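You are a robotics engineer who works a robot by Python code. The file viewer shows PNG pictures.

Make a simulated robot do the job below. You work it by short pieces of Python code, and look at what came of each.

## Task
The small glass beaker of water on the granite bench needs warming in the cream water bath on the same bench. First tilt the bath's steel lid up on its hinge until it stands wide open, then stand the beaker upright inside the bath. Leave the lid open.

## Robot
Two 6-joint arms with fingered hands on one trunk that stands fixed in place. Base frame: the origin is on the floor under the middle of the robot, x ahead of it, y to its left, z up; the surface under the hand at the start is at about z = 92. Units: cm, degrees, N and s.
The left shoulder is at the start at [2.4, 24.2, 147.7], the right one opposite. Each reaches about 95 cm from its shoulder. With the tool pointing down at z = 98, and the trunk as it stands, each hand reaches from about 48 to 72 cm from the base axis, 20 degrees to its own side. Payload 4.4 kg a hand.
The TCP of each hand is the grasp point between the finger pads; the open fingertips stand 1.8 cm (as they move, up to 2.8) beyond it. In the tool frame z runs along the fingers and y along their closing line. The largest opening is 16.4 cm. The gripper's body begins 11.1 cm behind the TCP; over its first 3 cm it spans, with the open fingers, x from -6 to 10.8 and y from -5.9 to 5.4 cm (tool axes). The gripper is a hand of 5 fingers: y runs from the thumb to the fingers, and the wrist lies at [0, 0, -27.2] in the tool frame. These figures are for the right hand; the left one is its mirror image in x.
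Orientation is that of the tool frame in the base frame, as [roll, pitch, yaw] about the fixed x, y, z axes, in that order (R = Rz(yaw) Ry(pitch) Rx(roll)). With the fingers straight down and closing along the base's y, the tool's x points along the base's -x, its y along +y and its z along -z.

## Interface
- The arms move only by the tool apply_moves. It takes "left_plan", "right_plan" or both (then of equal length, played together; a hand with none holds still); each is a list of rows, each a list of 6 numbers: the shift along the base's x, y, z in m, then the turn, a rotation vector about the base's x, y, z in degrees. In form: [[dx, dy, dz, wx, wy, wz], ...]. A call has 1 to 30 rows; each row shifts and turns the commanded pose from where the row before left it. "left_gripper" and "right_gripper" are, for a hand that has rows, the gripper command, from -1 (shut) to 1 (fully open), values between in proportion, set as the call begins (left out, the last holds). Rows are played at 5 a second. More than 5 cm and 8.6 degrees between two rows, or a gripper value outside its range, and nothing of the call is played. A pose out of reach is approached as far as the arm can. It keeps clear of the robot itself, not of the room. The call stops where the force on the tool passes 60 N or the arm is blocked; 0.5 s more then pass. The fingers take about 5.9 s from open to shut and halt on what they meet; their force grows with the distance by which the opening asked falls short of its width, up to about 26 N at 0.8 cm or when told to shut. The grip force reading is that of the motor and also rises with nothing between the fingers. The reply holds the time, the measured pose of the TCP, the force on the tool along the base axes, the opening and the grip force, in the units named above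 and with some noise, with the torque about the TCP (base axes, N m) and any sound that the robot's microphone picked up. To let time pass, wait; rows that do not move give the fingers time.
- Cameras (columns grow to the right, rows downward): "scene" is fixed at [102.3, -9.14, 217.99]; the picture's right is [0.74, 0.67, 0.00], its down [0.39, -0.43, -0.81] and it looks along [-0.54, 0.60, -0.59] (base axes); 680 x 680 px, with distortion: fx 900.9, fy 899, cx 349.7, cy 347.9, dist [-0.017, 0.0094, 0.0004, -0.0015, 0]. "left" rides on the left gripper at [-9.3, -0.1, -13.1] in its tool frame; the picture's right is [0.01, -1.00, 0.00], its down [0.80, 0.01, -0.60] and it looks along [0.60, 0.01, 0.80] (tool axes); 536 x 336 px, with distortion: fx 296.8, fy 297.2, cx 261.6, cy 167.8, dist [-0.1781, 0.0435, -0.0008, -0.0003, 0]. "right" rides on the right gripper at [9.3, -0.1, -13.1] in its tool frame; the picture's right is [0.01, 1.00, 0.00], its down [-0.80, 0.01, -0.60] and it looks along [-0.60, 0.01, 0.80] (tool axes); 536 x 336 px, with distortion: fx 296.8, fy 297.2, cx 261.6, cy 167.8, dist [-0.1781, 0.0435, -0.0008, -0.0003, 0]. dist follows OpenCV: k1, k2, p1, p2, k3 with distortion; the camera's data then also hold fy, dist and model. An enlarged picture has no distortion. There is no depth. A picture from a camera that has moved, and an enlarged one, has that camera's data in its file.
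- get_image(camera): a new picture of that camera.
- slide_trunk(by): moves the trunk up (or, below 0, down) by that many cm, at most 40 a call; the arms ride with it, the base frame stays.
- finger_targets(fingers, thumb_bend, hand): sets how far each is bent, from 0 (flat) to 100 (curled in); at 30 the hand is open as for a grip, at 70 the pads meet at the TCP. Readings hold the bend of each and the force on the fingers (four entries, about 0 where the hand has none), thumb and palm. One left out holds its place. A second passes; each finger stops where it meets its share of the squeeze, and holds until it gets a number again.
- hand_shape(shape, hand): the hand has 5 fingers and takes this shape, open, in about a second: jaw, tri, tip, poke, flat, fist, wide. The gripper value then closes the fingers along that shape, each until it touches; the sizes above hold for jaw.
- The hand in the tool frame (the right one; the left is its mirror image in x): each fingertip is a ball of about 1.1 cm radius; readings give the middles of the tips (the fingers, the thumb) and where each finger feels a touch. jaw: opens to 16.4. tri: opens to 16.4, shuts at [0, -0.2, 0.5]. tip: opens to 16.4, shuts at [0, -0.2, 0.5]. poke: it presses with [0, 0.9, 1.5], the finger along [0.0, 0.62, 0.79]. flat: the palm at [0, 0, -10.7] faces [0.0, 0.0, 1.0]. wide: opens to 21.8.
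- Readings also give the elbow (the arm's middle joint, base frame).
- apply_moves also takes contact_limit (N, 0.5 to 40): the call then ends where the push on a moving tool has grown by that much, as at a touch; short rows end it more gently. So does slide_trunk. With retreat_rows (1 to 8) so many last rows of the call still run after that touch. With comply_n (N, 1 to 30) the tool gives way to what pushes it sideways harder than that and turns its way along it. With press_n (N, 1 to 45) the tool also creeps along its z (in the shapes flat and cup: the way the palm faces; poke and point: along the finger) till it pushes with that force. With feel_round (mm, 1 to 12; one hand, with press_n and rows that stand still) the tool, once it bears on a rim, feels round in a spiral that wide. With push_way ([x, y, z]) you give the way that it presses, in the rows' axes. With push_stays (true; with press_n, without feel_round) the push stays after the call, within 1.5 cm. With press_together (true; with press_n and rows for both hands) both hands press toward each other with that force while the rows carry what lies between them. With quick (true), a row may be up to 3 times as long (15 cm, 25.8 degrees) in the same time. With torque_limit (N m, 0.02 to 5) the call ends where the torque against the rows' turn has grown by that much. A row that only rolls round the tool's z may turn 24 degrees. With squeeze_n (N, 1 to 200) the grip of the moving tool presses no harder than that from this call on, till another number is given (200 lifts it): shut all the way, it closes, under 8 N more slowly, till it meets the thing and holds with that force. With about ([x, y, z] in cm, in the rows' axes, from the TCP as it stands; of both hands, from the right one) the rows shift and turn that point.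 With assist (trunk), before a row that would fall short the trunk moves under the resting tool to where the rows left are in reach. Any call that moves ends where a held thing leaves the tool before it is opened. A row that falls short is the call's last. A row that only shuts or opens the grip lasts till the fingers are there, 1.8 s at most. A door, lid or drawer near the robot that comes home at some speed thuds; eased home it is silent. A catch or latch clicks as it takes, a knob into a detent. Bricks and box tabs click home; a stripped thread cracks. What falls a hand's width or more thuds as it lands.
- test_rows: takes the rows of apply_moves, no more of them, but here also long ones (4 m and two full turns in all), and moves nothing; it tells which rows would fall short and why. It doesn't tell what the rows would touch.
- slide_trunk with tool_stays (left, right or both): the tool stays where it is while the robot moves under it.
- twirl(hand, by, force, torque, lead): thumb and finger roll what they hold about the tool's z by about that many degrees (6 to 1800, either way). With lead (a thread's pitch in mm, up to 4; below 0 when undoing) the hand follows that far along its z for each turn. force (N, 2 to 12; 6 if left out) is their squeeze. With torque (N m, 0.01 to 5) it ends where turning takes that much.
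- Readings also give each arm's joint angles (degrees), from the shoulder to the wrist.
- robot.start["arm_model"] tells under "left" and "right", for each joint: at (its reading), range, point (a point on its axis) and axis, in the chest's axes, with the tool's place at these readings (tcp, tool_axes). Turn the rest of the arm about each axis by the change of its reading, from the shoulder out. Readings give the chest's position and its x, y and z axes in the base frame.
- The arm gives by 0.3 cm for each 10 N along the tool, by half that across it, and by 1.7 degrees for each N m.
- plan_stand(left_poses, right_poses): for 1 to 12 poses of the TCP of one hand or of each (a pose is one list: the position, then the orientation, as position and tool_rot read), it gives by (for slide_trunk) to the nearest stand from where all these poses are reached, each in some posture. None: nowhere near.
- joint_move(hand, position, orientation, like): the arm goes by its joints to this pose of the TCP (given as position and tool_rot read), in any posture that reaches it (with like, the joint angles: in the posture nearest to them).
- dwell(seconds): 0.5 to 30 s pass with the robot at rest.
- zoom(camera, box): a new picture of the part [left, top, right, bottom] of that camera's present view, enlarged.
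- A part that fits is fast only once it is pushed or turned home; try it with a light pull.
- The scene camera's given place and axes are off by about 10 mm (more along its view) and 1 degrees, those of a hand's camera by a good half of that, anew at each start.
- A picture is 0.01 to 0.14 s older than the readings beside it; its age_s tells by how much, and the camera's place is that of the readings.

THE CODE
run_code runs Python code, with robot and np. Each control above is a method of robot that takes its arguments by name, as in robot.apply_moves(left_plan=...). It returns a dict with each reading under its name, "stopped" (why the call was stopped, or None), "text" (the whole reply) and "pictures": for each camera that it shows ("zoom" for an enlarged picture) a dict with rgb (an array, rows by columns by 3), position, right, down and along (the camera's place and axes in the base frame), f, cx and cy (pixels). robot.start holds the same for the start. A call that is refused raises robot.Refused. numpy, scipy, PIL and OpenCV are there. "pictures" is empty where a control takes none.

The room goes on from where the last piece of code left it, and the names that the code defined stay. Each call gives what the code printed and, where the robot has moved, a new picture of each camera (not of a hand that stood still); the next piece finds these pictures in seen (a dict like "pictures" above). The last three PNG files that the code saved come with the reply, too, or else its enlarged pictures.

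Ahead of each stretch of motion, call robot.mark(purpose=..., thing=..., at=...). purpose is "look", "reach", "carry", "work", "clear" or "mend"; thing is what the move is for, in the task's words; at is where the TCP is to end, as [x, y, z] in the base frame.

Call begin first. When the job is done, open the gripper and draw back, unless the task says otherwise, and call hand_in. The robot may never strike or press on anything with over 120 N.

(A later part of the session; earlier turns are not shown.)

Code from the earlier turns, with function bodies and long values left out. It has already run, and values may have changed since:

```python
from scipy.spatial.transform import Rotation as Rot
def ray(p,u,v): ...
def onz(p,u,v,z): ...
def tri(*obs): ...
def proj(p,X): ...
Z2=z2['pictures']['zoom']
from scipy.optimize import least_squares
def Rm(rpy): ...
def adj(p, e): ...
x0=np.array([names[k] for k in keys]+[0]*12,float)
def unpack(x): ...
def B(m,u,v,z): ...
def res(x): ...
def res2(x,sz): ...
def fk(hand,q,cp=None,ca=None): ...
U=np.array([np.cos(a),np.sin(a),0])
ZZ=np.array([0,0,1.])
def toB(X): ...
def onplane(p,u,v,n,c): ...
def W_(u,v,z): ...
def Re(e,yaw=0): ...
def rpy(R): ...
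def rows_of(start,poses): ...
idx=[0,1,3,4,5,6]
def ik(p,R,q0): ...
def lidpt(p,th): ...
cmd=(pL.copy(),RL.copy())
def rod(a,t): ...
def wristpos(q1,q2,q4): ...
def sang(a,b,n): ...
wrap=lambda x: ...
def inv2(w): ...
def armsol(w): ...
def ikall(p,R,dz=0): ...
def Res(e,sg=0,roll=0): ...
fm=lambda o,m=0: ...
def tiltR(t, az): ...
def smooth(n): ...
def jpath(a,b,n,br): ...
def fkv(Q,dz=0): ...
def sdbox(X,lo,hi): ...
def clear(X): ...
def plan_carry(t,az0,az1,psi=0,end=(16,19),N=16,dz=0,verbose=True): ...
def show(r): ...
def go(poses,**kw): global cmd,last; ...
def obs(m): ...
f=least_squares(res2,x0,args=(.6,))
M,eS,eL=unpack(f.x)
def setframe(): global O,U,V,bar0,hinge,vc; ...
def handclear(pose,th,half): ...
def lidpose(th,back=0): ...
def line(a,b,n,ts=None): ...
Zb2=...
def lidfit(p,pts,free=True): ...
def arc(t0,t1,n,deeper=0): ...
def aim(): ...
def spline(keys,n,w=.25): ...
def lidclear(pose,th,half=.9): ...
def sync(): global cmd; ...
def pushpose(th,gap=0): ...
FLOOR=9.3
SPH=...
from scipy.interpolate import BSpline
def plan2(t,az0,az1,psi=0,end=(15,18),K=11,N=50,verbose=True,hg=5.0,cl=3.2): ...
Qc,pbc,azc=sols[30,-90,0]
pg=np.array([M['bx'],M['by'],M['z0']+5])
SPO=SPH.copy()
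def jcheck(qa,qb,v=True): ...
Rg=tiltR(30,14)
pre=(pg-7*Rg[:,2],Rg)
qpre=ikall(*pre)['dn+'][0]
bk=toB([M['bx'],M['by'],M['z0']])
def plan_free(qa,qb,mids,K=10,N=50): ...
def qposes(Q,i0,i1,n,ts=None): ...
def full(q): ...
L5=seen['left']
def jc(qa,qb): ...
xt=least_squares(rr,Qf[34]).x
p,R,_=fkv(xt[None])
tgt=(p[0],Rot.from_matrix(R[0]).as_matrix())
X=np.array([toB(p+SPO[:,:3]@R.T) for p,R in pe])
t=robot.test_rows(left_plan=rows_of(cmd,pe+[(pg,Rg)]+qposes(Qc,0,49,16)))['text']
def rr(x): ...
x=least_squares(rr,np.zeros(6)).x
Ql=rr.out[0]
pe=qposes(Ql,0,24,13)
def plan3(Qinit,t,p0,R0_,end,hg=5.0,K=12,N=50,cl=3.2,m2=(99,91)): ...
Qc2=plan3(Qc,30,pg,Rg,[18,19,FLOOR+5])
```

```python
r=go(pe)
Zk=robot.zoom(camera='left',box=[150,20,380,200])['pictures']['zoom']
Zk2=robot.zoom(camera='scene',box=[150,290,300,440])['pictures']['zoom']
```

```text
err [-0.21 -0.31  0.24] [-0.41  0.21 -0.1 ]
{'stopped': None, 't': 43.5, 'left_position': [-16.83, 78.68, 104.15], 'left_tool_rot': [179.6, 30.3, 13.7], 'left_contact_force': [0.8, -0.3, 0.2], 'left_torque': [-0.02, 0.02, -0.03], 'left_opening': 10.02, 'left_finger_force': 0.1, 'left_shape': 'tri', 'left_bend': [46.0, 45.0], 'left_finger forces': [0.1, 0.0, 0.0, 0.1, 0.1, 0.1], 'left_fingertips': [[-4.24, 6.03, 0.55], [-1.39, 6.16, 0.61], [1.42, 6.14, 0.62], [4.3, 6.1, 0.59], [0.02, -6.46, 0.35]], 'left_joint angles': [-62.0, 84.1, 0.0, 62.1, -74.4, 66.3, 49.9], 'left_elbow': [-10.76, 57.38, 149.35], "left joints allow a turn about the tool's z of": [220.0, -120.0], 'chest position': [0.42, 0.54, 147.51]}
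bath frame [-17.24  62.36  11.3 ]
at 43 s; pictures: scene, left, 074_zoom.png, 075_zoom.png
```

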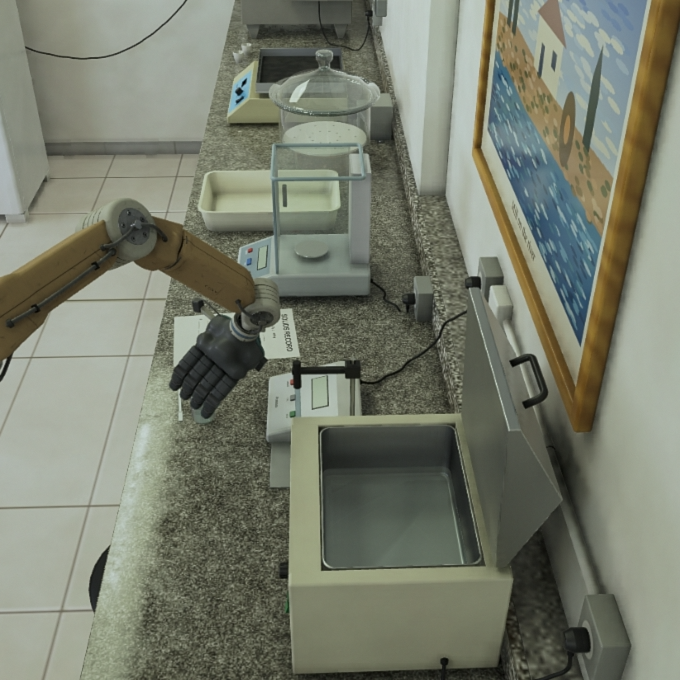

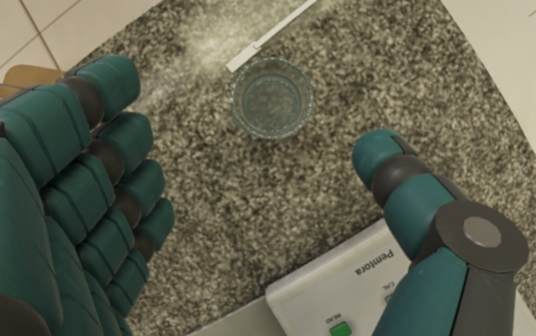

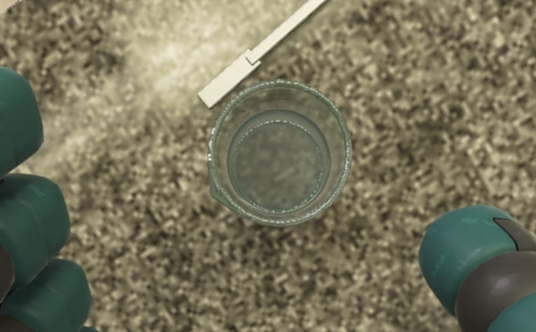

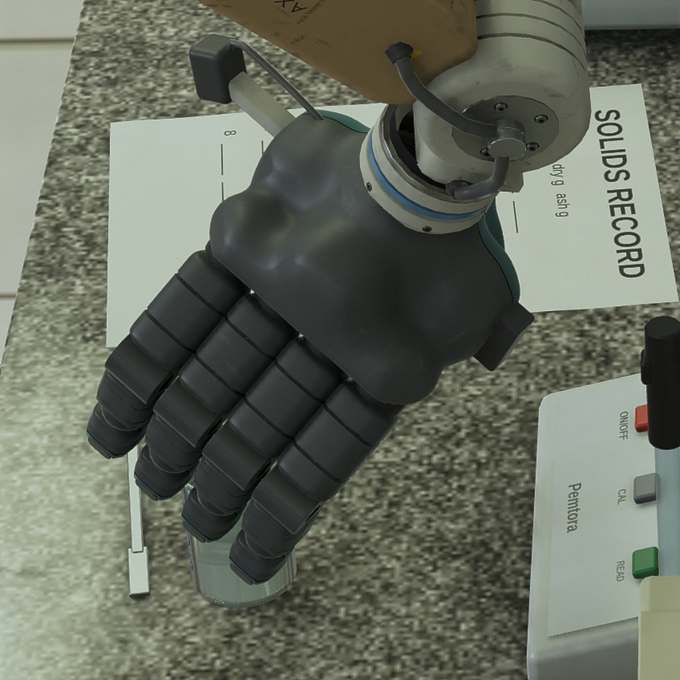

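```python
L6=seen['left'];pm,Rmm=np.array(r['left_position']),Rm(r['left_tool_rot']);tp6=(np.array(r['left_fingertips'])+[0,0,.3])@Rmm.T+pm
print(proj(adj(Zk2,eS),tp6),proj(adj(Zk,eL),[[M['bx'],M['by'],M['z0']+M['bh']],[M['sx'],M['sy'],M['z0']],tp6[4]]))
obs1=obs
def obs(m):
    sc,le=obs1(m);H=m['H'];c=m['W']/2
    sc=sc+[(Zk2,112,434,tp6[0]),(Zk2,256,558,tp6[3])]
    le=le+[(Zk,281,153,[m['bx'],m['by'],m['z0']+m['bh']]),(Zk,204,101,[m['sx'],m['sy'],m['z0']+.2]),(L6,340,332,[m['gx'],m['gy'],m['gz']]),(L5,331,50,B(m,0,m['W'],H)),(L5,489,150,[m['s2x'],m['s2y'],m['z0']+.3]),
     (Zb2,247,238,B(m,m['bu'],c-m['hv2'],H+m['bz'])),(Zb2,275,217,B(m,m['fu'],c-m['hv'],H+m['fz']))]
    return sc,le
f=least_squares(res2,f.x if len(f.x)==len(x0) else x0,args=(1.,));M2,eS2,eL2=unpack(f.x);print(f.cost,{k:round(float(v),2) for k,v in M2.items()},eS2,eL2);print(f.fun[-30:])
for e1,e2 in((eS,eL),(eS2,eL2),(eS2,np.zeros(6))):
    print(tri((adj(Z2,e1),290,236),(adj(Zk,e2),281,153)),tri((adj(Z2,e1),174,403),(adj(Zk,e2),204,101)))
q=adj(Zk,eL2);print('rim d',144/Zk['f']*((np.array([M2['bx'],M2['by'],M2['z0']+M2['bh']])-q['position'])@q['along']))
```

```text
[[119.89 429.04]
 [164.95 473.11]
 [211.82 514.25]
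 [260.46 555.75]
 [352.86 343.84]] [[254.75 162.77]
 [181.23 111.2 ]
 [460.76 244.83]]
22600.116611926907 {'x': 35.46, 'y': 49.34, 'yaw': 45.59, 'D': 26.54, 'W': 31.73, 'H': 11.35, 'z0': 106.42, 'lu0': 3.96, 'lu1': 25.1, 'lv': 3.58, 'sk': 1.67, 'gap': -0.84, 'ru': 13.62, 'rh': 5.17, 'fu': 8.66, 'fz': 3.87, 'hv': 2.69, 'bu': 7.57, 'bz': 6.51, 'hv2': 2.15, 'bx': -14.48, 'by': 75.47, 'bh': -2.57, 'sx': -13.54, 'sy': 71.83, 's2x': -3.95, 's2y': 74.05, 'mx': 8.94, 'my': 71.99, 'mz': 100.44, 'gx': -7.92, 'gy': 90.26, 'gz': 91.42} [-2.13 -0.95 26.73 -0.87 -0.32  0.05] [-1.96 -2.88 13.64  2.68 -1.72 -8.03]
[  22.89  -16.     30.26  -40.85   24.56   27.69   24.58   26.66   -4.19
  -54.39 -113.09   -1.89   12.01    2.84    9.66   -3.04   -1.36   22.28
   -1.24   -0.46    0.07   -4.91   -7.19   27.28    6.7    -4.29  -20.08
   14.42   -3.79    4.98]
(array([-20.77,  78.9 ,  98.84]), [0.13, 0.13]) (array([-23.31,  74.45,  91.84]), [0.12, 0.12])
(array([-18.53,  77.35, 101.34]), [1.96, 1.96]) (array([-20.33,  74.36,  95.44]), [1.16, 1.16])
(array([-20.22,  79.51,  98.84]), [1.14, 1.14]) (array([-22.15,  75.26,  93.7 ]), [1.39, 1.39])
rim d 0.816079497930135
at 43 s; pictures: none, as the robot has not moved
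```

```python
def obs(m):
    sc,le=obs1(m);H=m['H'];c=m['W']/2
    sc=sc+[(Zk2,112,434,tp6[0]),(Zk2,256,558,tp6[3])]
    le=le+[(Zk,281,153,[m['bx'],m['by'],m['z0']+m['bh']]),(Zk,204,101,[m['sx'],m['sy'],m['z0']+.2]),(L6,340,332,[m['gx'],m['gy'],m['gz']]),(L5,331,50,B(m,0,m['W'],H)),
     (Zb2,247,238,B(m,m['bu'],c-m['hv2'],H+m['bz'])),(Zb2,275,217,B(m,m['fu'],c-m['hv'],H+m['fz']))]
    return sc,le
f=least_squares(res2,x0,args=(1.,));M2,eS2,eL2=unpack(f.x);print(f.cost,{k:round(float(v),2) for k,v in M2.items()},eS2,eL2);print(f.fun[-28:])
for e1,e2 in((eS,eL),(eS2,eL2),(eS2,np.zeros(6))):
    print(tri((adj(Z2,e1),290,236),(adj(Zk,e2),281,153)),tri((adj(Z2,e1),174,403),(adj(Zk,e2),204,101)))
q=adj(Zk,eL2);print('rim d',144/Zk['f']*((np.array([M2['bx'],M2['by'],M2['z0']+M2['bh']])-q['position'])@q['along']))
```

```text
29.83241737010908 {'x': 39.27, 'y': 46.78, 'yaw': 44.65, 'D': 33.06, 'W': 37.52, 'H': 22.2, 'z0': 92.39, 'lu0': 3.67, 'lu1': 30.63, 'lv': 1.35, 'sk': 2.02, 'gap': 0.38, 'ru': 17.18, 'rh': 9.19, 'fu': 10.04, 'fz': 5.48, 'hv': 5.06, 'bu': 8.56, 'bz': 8.34, 'hv2': 4.63, 'bx': -20.64, 'by': 78.97, 'bh': 6.83, 'sx': -23.01, 'sy': 74.54, 's2x': -34.55, 's2y': 83.29, 'mx': 5.84, 'my': 73.48, 'mz': 92.45, 'gx': -3.28, 'gy': 89.0, 'gz': 96.76} [-0.34  0.09 -2.61  0.07  0.06 -0.17] [ 0.51 -0.06  1.34 -0.18 -0.49  0.64]
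[ 0.17 -0.47  0.   -1.08  0.29 -0.2  -0.13  1.58  0.37  0.4   0.13  0.71
 -0.7  -0.48  0.12 -2.17  0.1   0.08 -0.24  1.28 -0.15  2.68 -0.46 -1.23
  1.61  0.39  0.25  0.77]
(array([-20.77,  78.9 ,  98.84]), [0.13, 0.13]) (array([-23.31,  74.45,  91.84]), [0.12, 0.12])
(array([-20.67,  79.03,  99.12]), [0.0, 0.0]) (array([-23.18,  74.6 ,  92.2 ]), [0.03, 0.03])
(array([-20.75,  78.81,  99.21]), [0.23, 0.23]) (array([-23.19,  74.25,  92.48]), [0.28, 0.28])
rim d 5.418653112437415
at 43 s; pictures: none, as the robot has not moved
```

```python
sync();BK=np.array([-20.7,78.95,92.25]);h=np.array([np.cos(np.radians(14)),np.sin(np.radians(14)),0])
pg=BK+.3*h+[0,0,5.15]
robot.mark(purpose='reach',thing='small glass beaker of water',at=pg.tolist())
r=go(line(cmd,(pg,Rg),6,np.arange(1,7)/6),left_gripper=-0.08,contact_limit=4)
Zk3=robot.zoom(camera='left',box=[130,60,400,270])['pictures']['zoom']
Zk4=robot.zoom(camera='scene',box=[140,330,260,450])['pictures']['zoom']
```

```text
err [-0.08  0.02  0.21] [-0.34 -0.08 -0.1 ]
{'stopped': None, 't': 46.9, 'left_position': [-20.49, 79.04, 97.61], 'left_tool_rot': [179.6, 30.0, 13.7], 'left_contact_force': [-0.7, -0.7, -0.3], 'left_torque': [0.0, -0.01, 0.01], 'left_opening': 7.44, 'left_finger_force': 0.1, 'left_shape': 'tri', 'left_bend': [52.0, 52.0], 'left_finger forces': [0.0, 0.0, 0.0, 0.1, 0.1, 0.0], 'left_fingertips': [[-4.33, 4.91, 0.67], [-1.41, 4.95, 0.66], [1.42, 4.85, 0.68], [4.21, 4.86, 0.73], [0.0, -5.19, 0.29]], 'left_joint angles': [-47.4, 70.9, 0.0, 49.5, -90.3, 69.9, 44.8], 'left_elbow': [-12.85, 55.93, 140.64], "left joints allow a turn about the tool's z of": [210.0, -120.0], 'chest position': [0.38, 0.55, 147.5]}
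bath frame [-19.57  65.2    4.76]
at 47 s; pictures: scene, left, 078_zoom.png, 079_zoom.png
```

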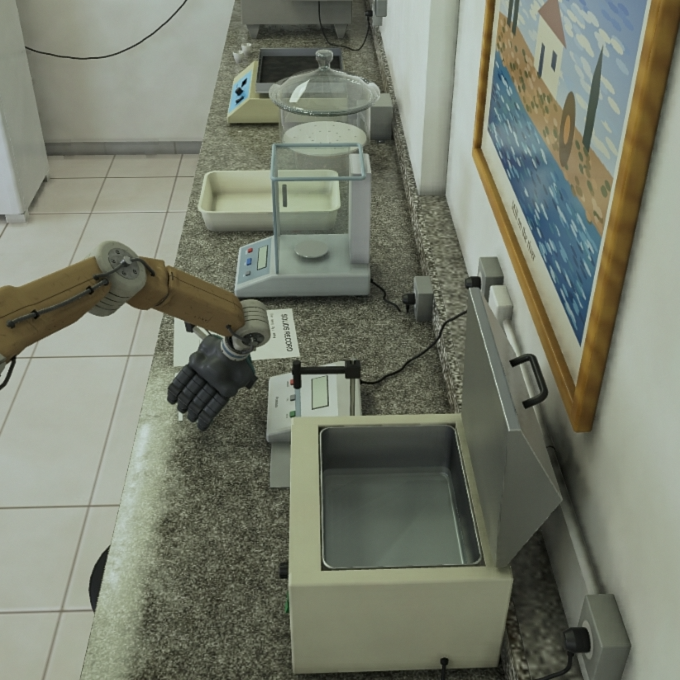

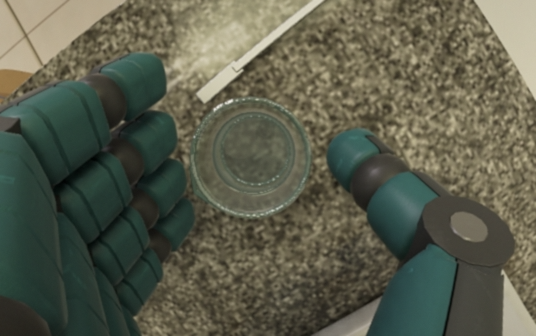

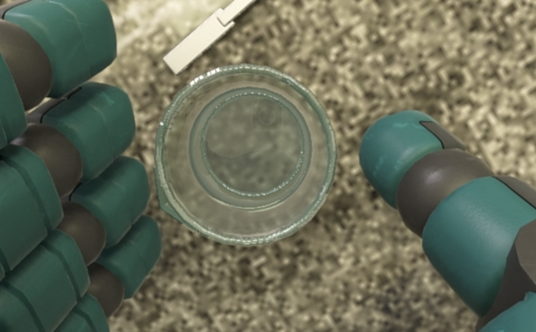

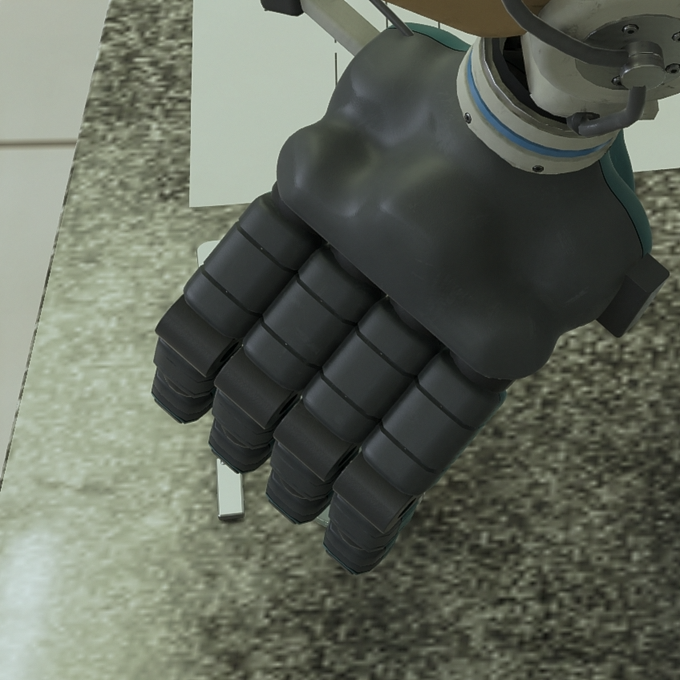

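```python
pm,Rmm=np.array(r['left_position']),Rm(r['left_tool_rot'])
X=onz(adj(Zk3,eL2),246,155,99.15);print(X,Rmm.T@(X-[0,0,1.8]-pm))
r=go([cmd],left_gripper=-1,squeeze_n=10)
Zk5=robot.zoom(camera='left',box=[130,60,400,270])['pictures']['zoom']
```

```text
[-20.77  78.97  99.15] [-0.12  0.    0.37]
err [-0.1   0.04  0.22] [-0.25 -0.06 -0.05]
{'stopped': None, 't': 49.9, 'left_position': [-20.51, 79.06, 97.62], 'left_tool_rot': [179.7, 30.0, 13.8], 'left_contact_force': [-0.2, -0.5, 0.7], 'left_mean force': [-0.05, -0.36, 0.01], 'left_torque': [-0.03, 0.0, 0.01], 'left_opening': 4.06, 'left_finger_force': 9.5, 'left_shape': 'tri', 'left_bend': [61.0, 59.0], 'left_finger forces': [0.0, 3.1, 6.7, 0.1, 10.2, 0.0], 'left_fingertips': [[-4.32, 2.83, 0.69], [-1.32, 2.95, 0.69], [1.35, 2.84, 0.75], [4.31, 2.88, 0.69], [0.01, -3.82, 0.48]], 'left_touch': [None, [-1.15, 1.98, 0.46], [1.31, 2.0, 0.79], None, [0.1, -2.64, 0.31]], 'left_joint angles': [-47.4, 70.9, 0.0, 49.5, -90.3, 69.9, 44.8], 'left_elbow': [-13.2, 56.33, 141.13], "left joints allow a turn about the tool's z of": [210.0, -120.0], 'chest position': [0.38, 0.55, 147.5]}
bath frame [-19.57  65.23   4.77]
at 50 s; pictures: scene, left, 082_zoom.png
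```

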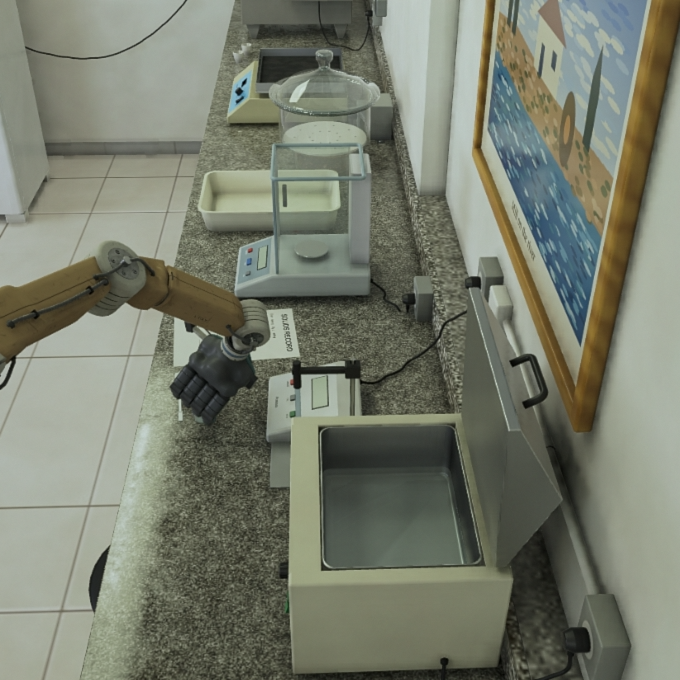

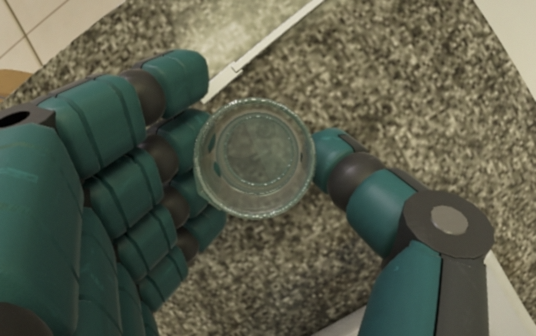

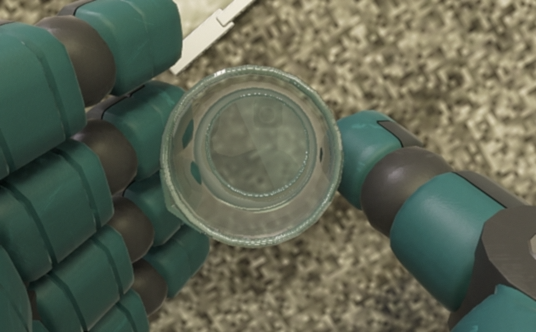

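```python
M,eS,eL=M2,eS2,eL2;setframe();hinge=np.array([30.6,23.05]);FLOOR=9.6;sync()
gup=cmd[1].T@ZZ;hg=cmd[0][2]-92.25;print(gup,hg)
Qc3=plan3(Qc2,30,cmd[0],cmd[1],[17.5,19,FLOOR+hg],hg=hg)
def upright(P_):
    out=[]
    for p,R in P_:
        w=np.cross(R@gup,ZZ);out.append((p,Rot.from_rotvec(w).as_matrix()@R))
    return out
print(robot.test_rows(left_plan=rows_of(cmd,upright(qposes(Qc3,0,49,30,np.arange(1,31)/30))))['text'])
p1=upright(qposes(Qc3,0,25,28));rw=np.array(rows_of(cmd,p1));print(np.linalg.norm(rw[:,:3],axis=1).max(),np.linalg.norm(rw[:,3:],axis=1).max());print(np.array([toB(p) for p,R in p1[:8]]))
t=robot.test_rows(left_plan=rows_of(cmd,p1))['text'];print(t)
if t.startswith('every row'):
    robot.mark(purpose='carry',thing='small glass beaker of water',at=fkv(Qc3[-1:])[0][0].tolist())
    r=go(p1)
    Zk6=robot.zoom(camera='left',box=[130,60,400,270])['pictures']['zoom']
```

```text
[-0.5   0.   -0.87] 5.3700000000000045
cost 45.3 clr 2.9 3.0 tilt 0.3451392094414282
[[ -19.   64.    7.   18.  -48.   73.   51.  -87.   72.   48.    4.   10.]
 [ -19.   58.    9.   24.  -56.   80.   62.  -77.   71.   60.    4.    9.]
 [ -18.   52.    9.   25.  -59.   85.   74.  -75.   68.   72.    3.    9.]
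 [ -17.   46.    9.   21.  -58.   88.   86.  -79.   66.   82.    4.   10.]
 [ -17.   39.    9.   12.  -54.   90.   97.  -87.   68.   90.    3.   13.]
 [ -16.   34.   10.    0.  -48.   91.  107.  -96.   75.   95.    3.   12.]
 [ -15.   28.   13.  -14.  -40.   91.  118. -102.   84.   95.    4.   11.]
 [ -13.   24.   18.  -30.  -31.   91.  126. -106.   95.   90.    4.   10.]
 [ -11.   20.   22.  -47.  -21.   91.  132. -108.  103.   80.    4.    7.]
 [  -8.   16.   26.  -64.  -12.   91.  135. -108.  109.   66.    4.    4.]
 [  -4.   12.   30.  -81.   -4.   92.  135. -110.  110.   50.    6.    3.]
 [   0.   11.   32.  -90.    1.   91.  130. -113.  109.   36.    7.    4.]
 [   6.   11.   32.  -92.    2.   87.  120. -119.  107.   24.    5.    3.]
 [  11.   14.   29.  -91.    3.   81.  109. -126.  105.   14.    4.    5.]
 [  16.   16.   26.  -89.    5.   75.   99. -134.  101.    6.    5.    8.]
 [  18.   18.   21.  -87.    6.   68.   90. -143.   98.    1.    3.    8.]
 [  18.   18.   15.  -85.    7.   60.   84. -150.   94.   -1.    3.    8.]]
every row is in reach
left fingertips at the last pose, as now bent (base frame): [[36.4, 76.6, 108.9], [36.6, 74.1, 107.5], [36.8, 71.6, 106.1], [37.1, 69.1, 104.6], [43.4, 73.3, 107.0]]
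0.024495572141321656 6.062309963349776
[[-19.82  64.93   5.31]
 [-19.72  64.68   5.72]
 [-19.54  64.13   6.49]
 [-19.27  63.16   7.52]
 [-18.99  61.7    8.53]
 [-18.74  59.8    9.25]
 [-18.56  57.64   9.56]
 [-18.39  55.35   9.56]]
every row is in reach
left fingertips at the last pose, as now bent (base frame): [[12.8, 54.2, 115.9], [14.5, 52.4, 114.5], [16.2, 50.6, 113.1], [17.9, 48.7, 111.6], [20.4, 55.9, 114.1]]
err [ 0.23 -0.13 -0.22] [-0.09 -0.2   0.16]
{'stopped': None, 't': 55.9, 'left_position': [17.91, 52.99, 114.23], 'left_tool_rot': [179.8, 29.8, -47.5], 'left_contact_force': [0.6, 0.9, -0.9], 'left_torque': [0.02, -0.03, -0.02], 'left_opening': 4.04, 'left_finger_force': 10.0, 'left_shape': 'tri', 'left_bend': [61.0, 59.0], 'left_finger forces': [0.1, 3.4, 6.7, 0.0, 10.2, 0.0], 'left_fingertips': [[-4.32, 2.83, 0.69], [-1.32, 2.95, 0.69], [1.35, 2.84, 0.75], [4.31, 2.88, 0.69], [0.01, -3.82, 0.48]], 'left_touch': [None, [-1.09, 2.05, 0.43], [1.26, 2.0, 0.81], None, [0.06, -2.75, 0.27]], 'left_joint angles': [-23.8, 95.1, 0.0, 133.1, -105.7, 98.7, 82.3], 'left_elbow': [0.84, 59.75, 150.18], "left joints allow a turn about the tool's z of": [250.0, -90.0], 'chest position': [0.82, 0.45, 147.47]}
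bath frame [-10.83  19.43  21.84]
at 56 s; pictures: scene, left, 087_zoom.png
```

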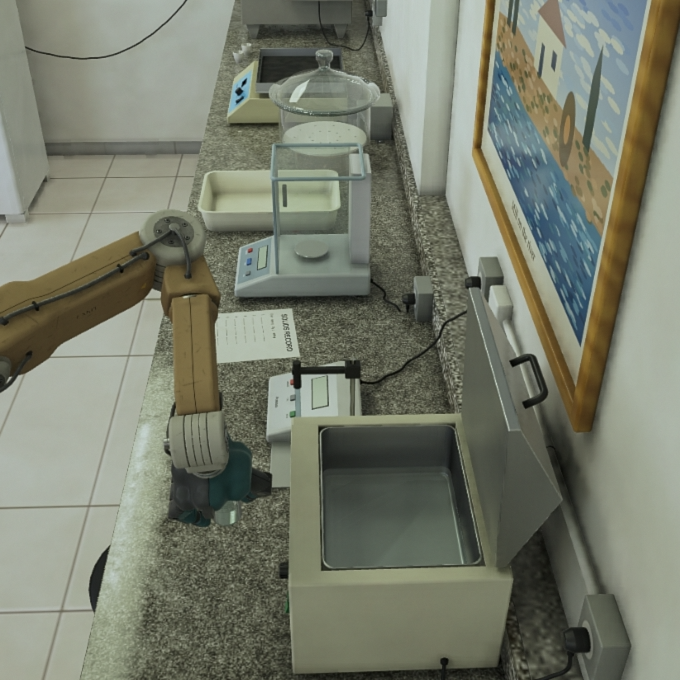

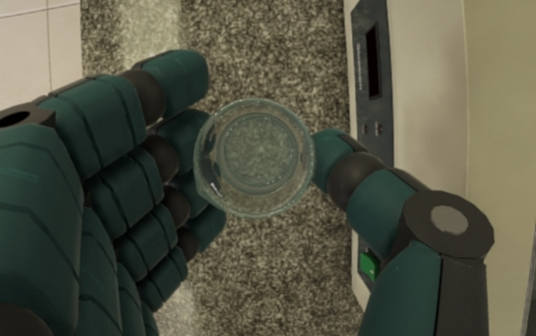

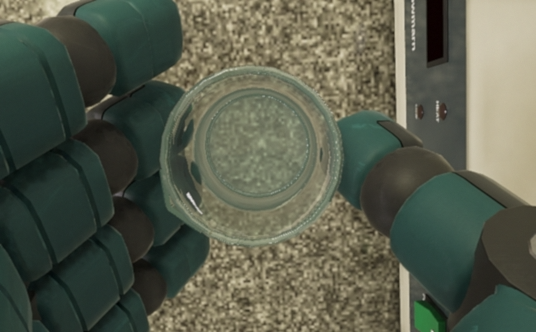

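```python
print(toB(fkv(Qc3)[0][44:]))
p2=upright(qposes(Qc3,25,47,28));rw=np.array(rows_of(cmd,p2));print(np.linalg.norm(rw[:,:3],axis=1).max(),np.linalg.norm(rw[:,3:],axis=1).max())
t=robot.test_rows(left_plan=rows_of(cmd,p2))['text'];print(t)
if t.startswith('every row'):
    r=go(p2)
    Zk7=robot.zoom(camera='scene',box=[280,370,520,610])['pictures']['zoom']
```

```text
[[16.55 16.78 24.28]
 [17.37 17.35 22.62]
 [17.97 17.78 20.86]
 [18.35 18.06 18.99]
 [18.51 18.2  17.04]
 [18.45 18.2  15.04]]
0.019793325195352103 5.229680528986258
every row is in reach
left fingertips at the last pose, as now bent (base frame): [[36.5, 76.5, 112.8], [36.7, 74.0, 111.4], [36.8, 71.5, 110.0], [37.0, 69.0, 108.6], [43.5, 73.0, 111.0]]
err [ 0.07  0.01 -0.12] [-0.18 -0.27 -0.18]
{'stopped': None, 't': 62.6, 'left_position': [39.7, 72.54, 111.26], 'left_tool_rot': [180.0, 29.8, -86.7], 'left_contact_force': [0.2, -0.3, -1.3], 'left_torque': [0.01, -0.02, -0.01], 'left_opening': 4.04, 'left_finger_force': 10.0, 'left_shape': 'tri', 'left_bend': [61.0, 59.0], 'left_finger forces': [0.1, 3.3, 6.7, 0.0, 10.1, 0.0], 'left_fingertips': [[-4.32, 2.83, 0.69], [-1.32, 2.95, 0.69], [1.35, 2.84, 0.75], [4.31, 2.88, 0.69], [0.01, -3.82, 0.48]], 'left_touch': [None, [-1.13, 2.03, 0.48], [1.37, 2.02, 0.8], None, [0.04, -2.76, 0.38]], 'left_joint angles': [4.2, 67.3, 0.0, 90.5, -142.7, 95.8, 2.4], 'left_elbow': [6.73, 56.89, 134.36], "left joints allow a turn about the tool's z of": [170.0, -170.0], 'chest position': [0.95, 0.39, 147.41]}
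bath frame [18.41 18.02 18.87]
at 63 s; pictures: scene, left, 091_zoom.png
```

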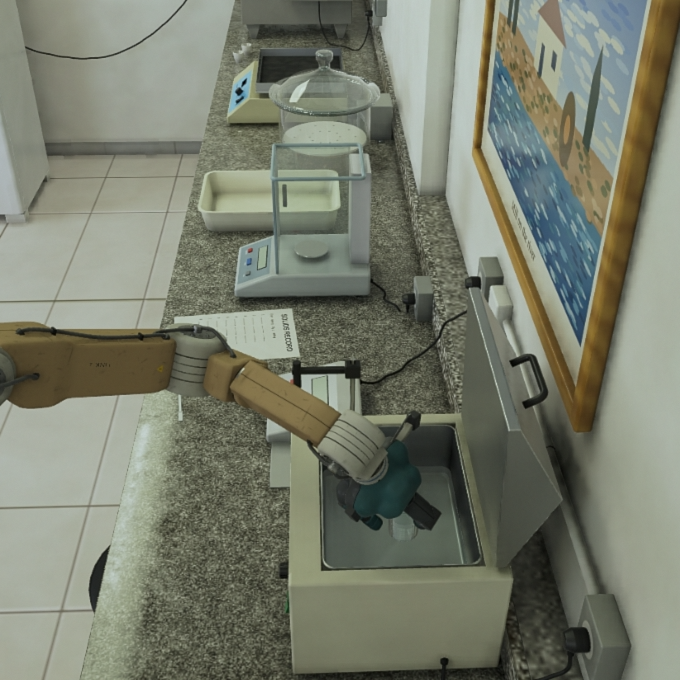

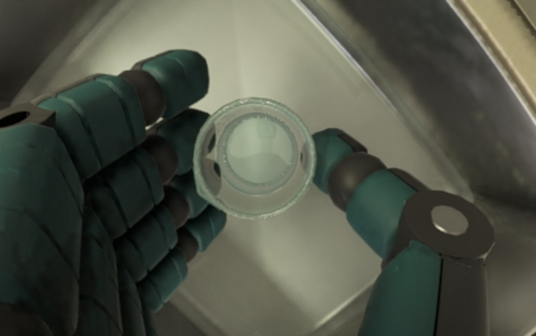

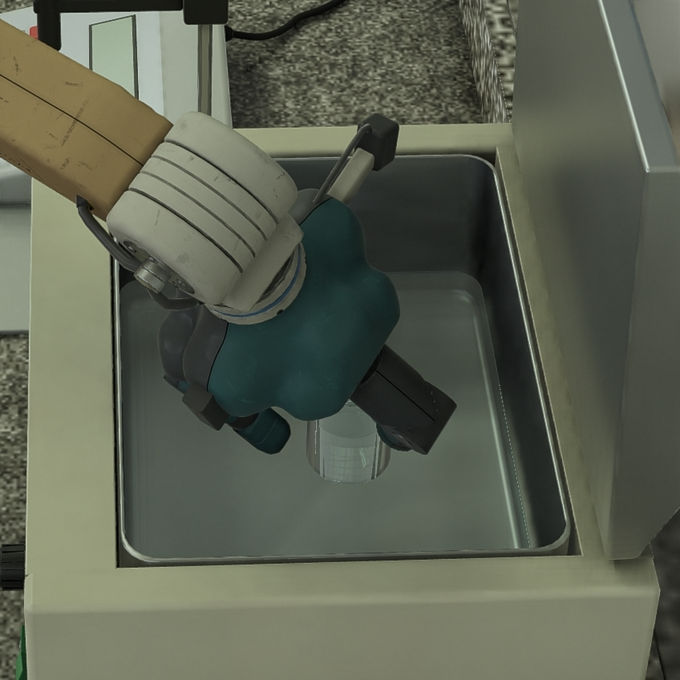

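```python
dz=np.cumsum([.45]*6+[.25]*18)
p3=[(cmd[0]+U*.8*min(1,d/2.3)-ZZ*d,cmd[1]) for d in dz]
t=robot.test_rows(left_plan=rows_of(cmd,p3))['text'];print(t)
if t.startswith('every row'):
    r=go(p3,contact_limit=3)
    Zk8=robot.zoom(camera='scene',box=[330,450,470,590])['pictures']['zoom']
    Zk9=robot.zoom(camera='left',box=[130,60,400,270])['pictures']['zoom']
```

```text
every row is in reach
left fingertips at the last pose, as now bent (base frame): [[37.1, 77.0, 105.6], [37.2, 74.5, 104.2], [37.4, 72.1, 102.8], [37.6, 69.6, 101.4], [44.0, 73.6, 103.8]]
err [-0.04 -0.03  3.65] [-0.18 -0.27 -0.18]
{'stopped': "stopped in row 11 (left hand): the force on the tool changed by as much as was asked; the commanded pose now lies on the row's line, as far along as the tool got", 't': 65.3, 'left_position': [40.16, 73.06, 107.83], 'left_tool_rot': [180.0, 29.8, -86.7], 'left_contact_force': [-0.7, 0.1, 1.5], 'left_torque': [0.03, -0.05, -0.01], 'left_opening': 4.04, 'left_finger_force': 9.9, 'left_shape': 'tri', 'left_bend': [61.0, 59.0], 'left_finger forces': [0.0, 3.2, 6.9, 0.1, 10.3, 0.1], 'left_fingertips': [[-4.32, 2.83, 0.69], [-1.32, 2.95, 0.69], [1.35, 2.84, 0.75], [4.31, 2.88, 0.69], [0.01, -3.82, 0.48]], 'left_touch': [None, [-1.11, 2.07, 0.43], [1.39, 1.95, 0.81], None, [0.15, -2.7, 0.28]], 'left_joint angles': [5.3, 62.3, 0.0, 86.0, -147.9, 93.2, -0.3], 'left_elbow': [7.64, 55.51, 131.33], "left joints allow a turn about the tool's z of": [170.0, -170.0], 'chest position': [0.97, 0.39, 147.41]}
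bath frame [19.1  18.07 15.44]
at 65 s; pictures: scene, left, 095_zoom.png, 096_zoom.png
```

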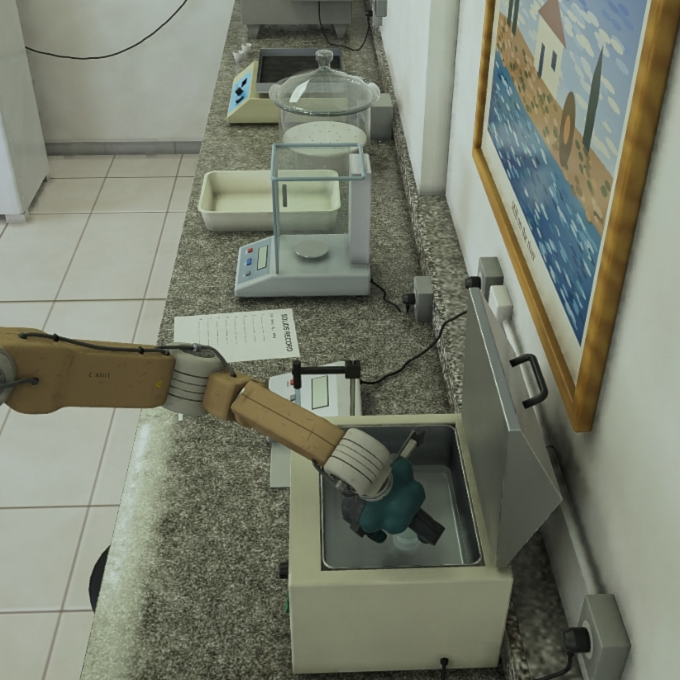

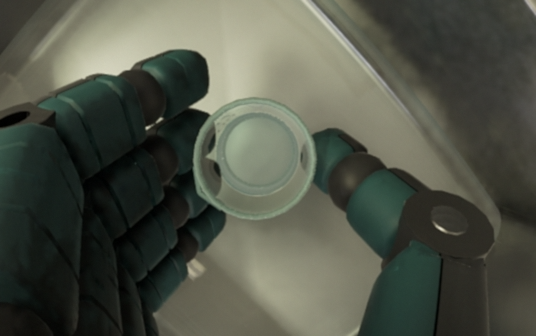

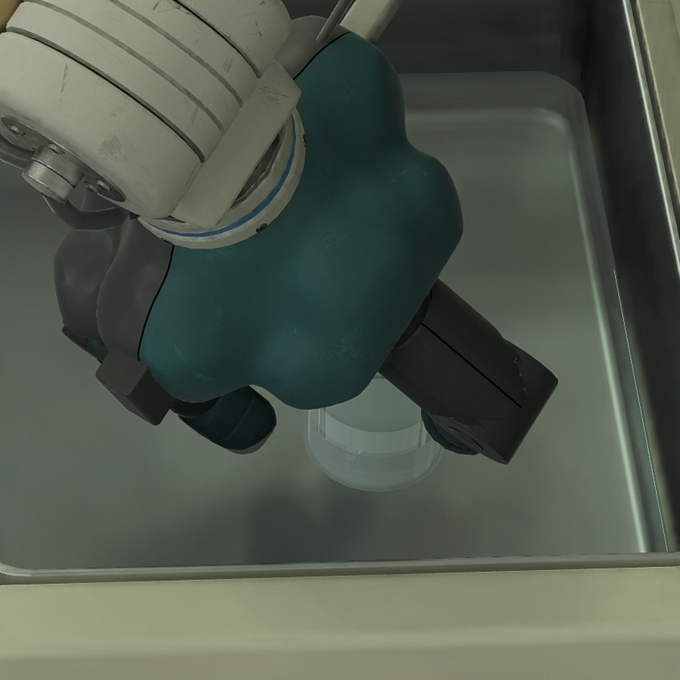

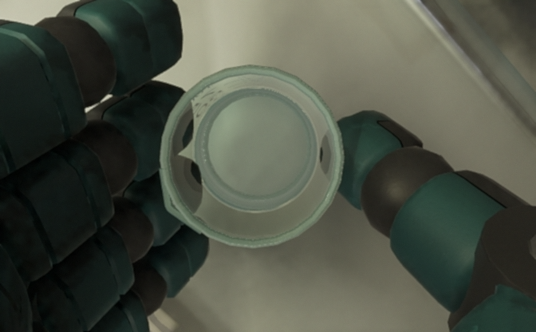

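```python
outp=(W_(0,6,38),tiltR(27,-92))
robot.mark(purpose='clear',thing='small glass beaker of water',at=outp[0].tolist())
r=go([cmd],left_gripper=-0.08);sync()
Zk10=robot.zoom(camera='left',box=[130,60,400,270])['pictures']['zoom']
for P_ in [outp,(W_(4,10,38),tiltR(27,-100)),(W_(4,10,38),tiltR(22,-100)),(W_(6,12,38),tiltR(25,-100)),(W_(6,12,38),tiltR(30,-95))]:
    print(toB(P_[0]),ikall(*P_).get('dn+'))
    keys_=[cmd,(cmd[0]+ZZ*3-cmd[1][:,2]*2.5,cmd[1]),(W_(13,14.5,29),tiltR(29,-92)),P_]
    print(robot.test_rows(left_plan=rows_of(cmd,spline(keys_,15)))['text'][:200])
```

```text
err [ 0.01 -0.05 -0.05] [0. 0. 0.]
{'stopped': None, 't': 66.3, 'left_position': [40.17, 73.01, 107.78], 'left_tool_rot': [180.0, 29.8, -86.7], 'left_contact_force': [0.9, -0.3, -0.3], 'left_mean force': [-0.04, -0.07, 0.08], 'left_torque': [0.0, -0.01, 0.01], 'left_opening': 7.41, 'left_finger_force': 0.1, 'left_shape': 'tri', 'left_bend': [52.0, 52.0], 'left_finger forces': [0.1, 0.0, 0.0, 0.0, 0.0, 0.0], 'left_fingertips': [[-4.28, 4.79, 0.67], [-1.4, 4.8, 0.7], [1.4, 4.83, 0.74], [4.27, 4.83, 0.67], [0.0, -5.17, 0.43]], 'left_joint angles': [5.3, 62.2, 0.0, 86.1, -148.0, 93.2, -0.3], 'left_elbow': [7.64, 55.51, 131.33], "left joints allow a turn about the tool's z of": [170.0, -170.0], 'chest position': [0.95, 0.37, 147.41]}
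bath frame [19.07 18.03 15.39]
[-0.  6. 38.] (array([  19.56,   78.86,    0.  ,  127.32, -110.72,  127.59,   31.46]), np.float64(-12.589121153522626))
left hand would fall short: row 13, 14 (row 13: joint 5 at its end (1 is at the shoulder); short by 0.9 cm and 0.0 degrees; another posture of the arm reaches the last pose; with assist the robot look
[ 4. 10. 38.] None
left hand would fall short: row 11, 12, 13, 14 (row 11: the arm can't take that pose from this posture; short by 0.6 cm and 0.0 degrees; the last pose is in reach with the trunk moved by -20.0 cm; wit
[ 4. 10. 38.] None
left hand would fall short: row 11, 12, 13, 14 (row 11: the arm can't take that pose from this posture; short by 1.2 cm and 1.0 degrees; the last pose is in reach with the trunk moved by -20.0 cm; wit
[ 6. 12. 38.] None
left hand would fall short: row 11, 12, 13, 14 (row 11: the arm can't take that pose from this posture; short by 0.7 cm and 1.0 degrees; the last pose is in reach with the trunk moved by -25.0 cm; wit
[ 6. 12. 38.] None
left hand would fall short: row 12, 13, 14 (row 12: the arm can't take that pose from this posture; short by 1.1 cm and 0.0 degrees; the last pose is in reach with the trunk moved by -20.0 cm; with as
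at 66 s; pictures: scene, left, 099_zoom.png
```

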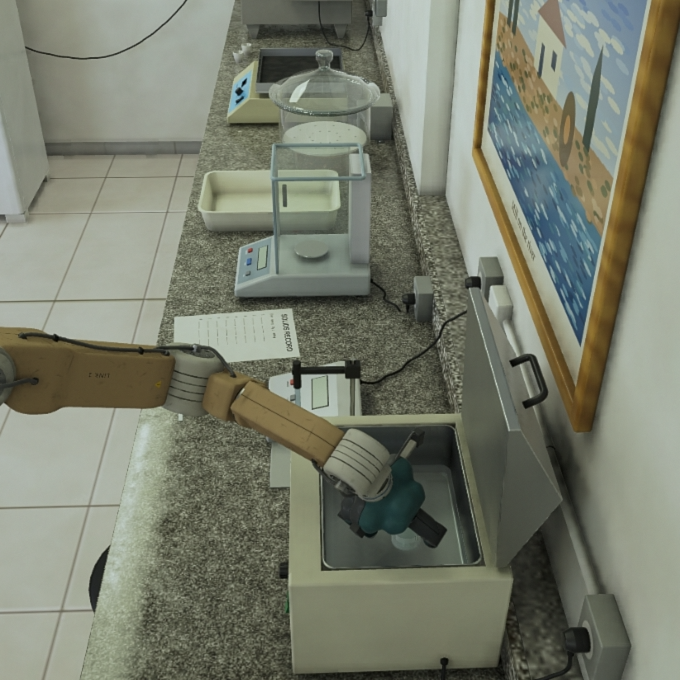

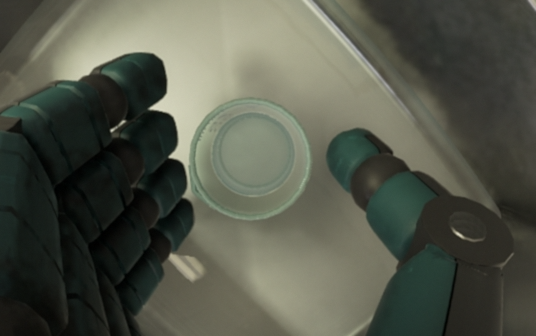

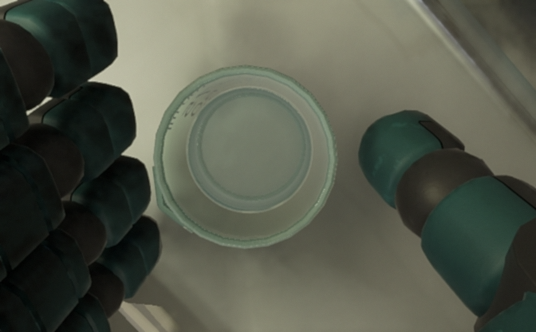

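```python
best=[]
for u,v,z in ((6,8,37),(8,9,37),(10,10,37),(8,6,38),(12,12,37)):
    for t_ in (30,35,40,45):
        for az in (-90,-97,-105):
            o=ikall(W_(u,v,z),tiltR(t_,az)).get('dn+')
            if o and o[0][1]<93 and o[0][5]<110 and o[0][3]<135: best.append((t_+u*2,u,v,z,t_,az,o[0]))
best.sort(key=lambda b:b[0]);print(best[:4])
_,u,v,z,t_,az,_=best[0];outp=(W_(u,v,z),tiltR(t_,az))
keys_=[cmd,(cmd[0]+ZZ*3-cmd[1][:,2]*2.5,cmd[1]),outp];p4=spline(keys_,15)
SP2=SPO.copy();SP2[1:3,1]=4.8;SP2[3,1]=-5.2;SP2[4,1]=-7.6;SP2[5:7,1]=7.2
X=np.array([toB(p+SP2[:,:3]@R.T) for p,R in p4]);cc=(clear(X).min(-1)-SP2[:,3]).min(1);print(cc)
print(np.array([cmd[1].T@(p-cmd[0]) for p,R in p4[:6]]))
t=robot.test_rows(left_plan=rows_of(cmd,p4))['text'];print(t)
if t.startswith('every row') and cc.min()>1.5:
    robot.mark(purpose='clear',thing='small glass beaker of water',at=outp[0].tolist())
    r=go(p4)
    Ze1=robot.zoom(camera='scene',box=[280,280,600,600])['pictures']['zoom']
    Ze2=robot.zoom(camera='scene',box=[350,470,464,584])['pictures']['zoom']
```

```text
[(50, 10, 10, 37, 30, -97, array([  11.51,   86.75,    0.  ,  113.29, -118.18,  109.77,   12.  ])), (54, 12, 12, 37, 30, -97, array([   7.46,   91.9 ,    0.  ,  109.51, -115.37,  102.63,    9.9 ])), (59, 12, 12, 37, 35, -97, array([   8.51,   87.91,    0.  ,  112.8 , -123.31,  107.35,   10.63])), (60, 10, 10, 37, 40, -105, array([   4.75,   90.03,    0.  ,  122.21, -126.54,  104.86,   12.09]))]
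[ 3.37  3.29  3.02  2.71  3.    3.9   4.65  4.54  4.94  5.77  6.92  8.28
  9.62 10.46 10.64]
[[-0.08 -0.   -0.23]
 [-0.42 -0.01 -1.29]
 [-0.97 -0.02 -3.08]
 [-1.49 -0.   -5.09]
 [-1.84  0.05 -7.11]
 [-2.03  0.14 -9.14]]
every row is in reach
left fingertips at the last pose, as now bent (base frame): [[35.1, 65.7, 130.9], [34.8, 63.2, 129.5], [34.6, 60.8, 128.1], [34.3, 58.3, 126.6], [44.6, 60.6, 129.0]]
err [0.19 0.06 0.02] [0.12 0.16 0.4 ]
{'stopped': None, 't': 69.8, 'left_position': [39.55, 60.98, 129.41], 'left_tool_rot': [179.8, 30.1, -96.7], 'left_contact_force': [0.4, 0.6, -0.3], 'left_torque': [0.0, 0.03, -0.01], 'left_opening': 7.45, 'left_finger_force': 0.0, 'left_shape': 'tri', 'left_bend': [52.0, 52.0], 'left_finger forces': [0.0, 0.0, 0.1, 0.0, 0.0, 0.0], 'left_fingertips': [[-4.39, 4.81, 0.67], [-1.34, 4.91, 0.71], [1.34, 4.9, 0.72], [4.29, 4.86, 0.74], [-0.01, -5.23, 0.22]], 'left_joint angles': [9.6, 90.6, 0.0, 114.7, -115.0, 107.4, 14.5], 'left_elbow': [6.95, 59.38, 148.7], "left joints allow a turn about the tool's z of": [180.0, -160.0], 'chest position': [0.9, 0.43, 147.45]}
bath frame [10.18  9.9  37.02]
at 70 s; pictures: scene, left, 108_zoom.png, 109_zoom.png
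```

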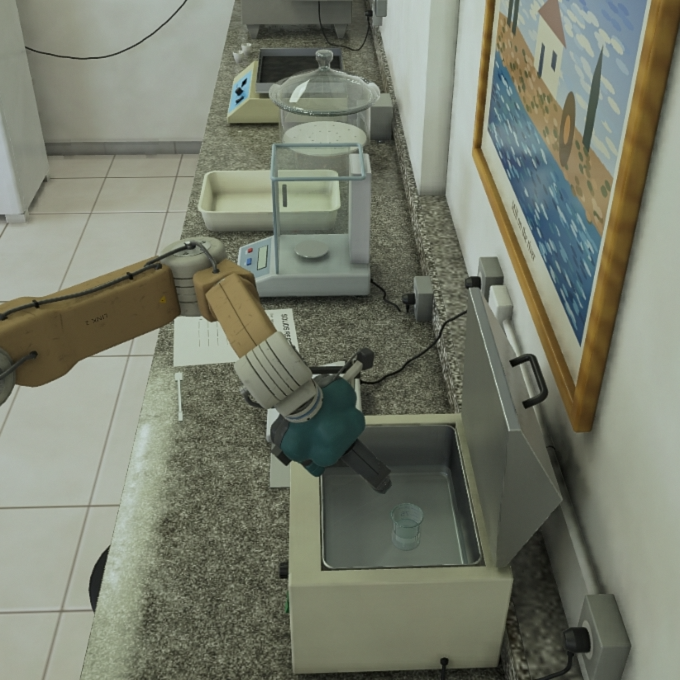

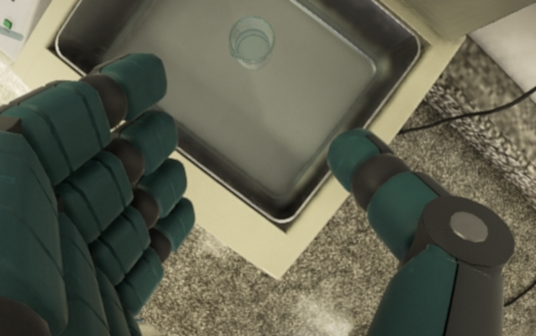

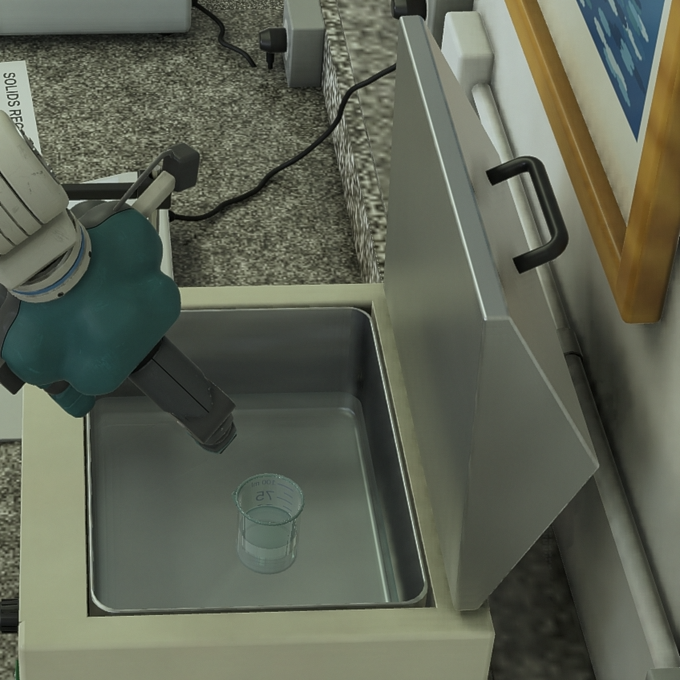

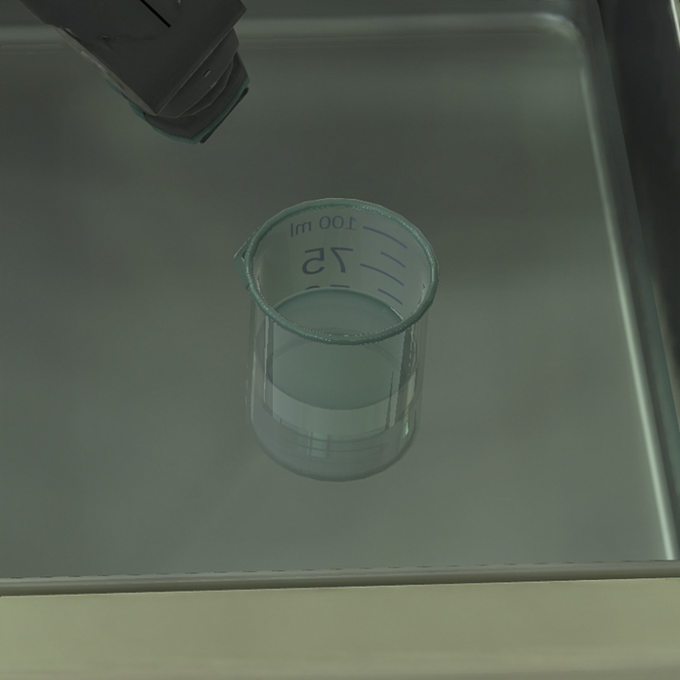

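Request:
hand_in()

```text
Handed in.
```

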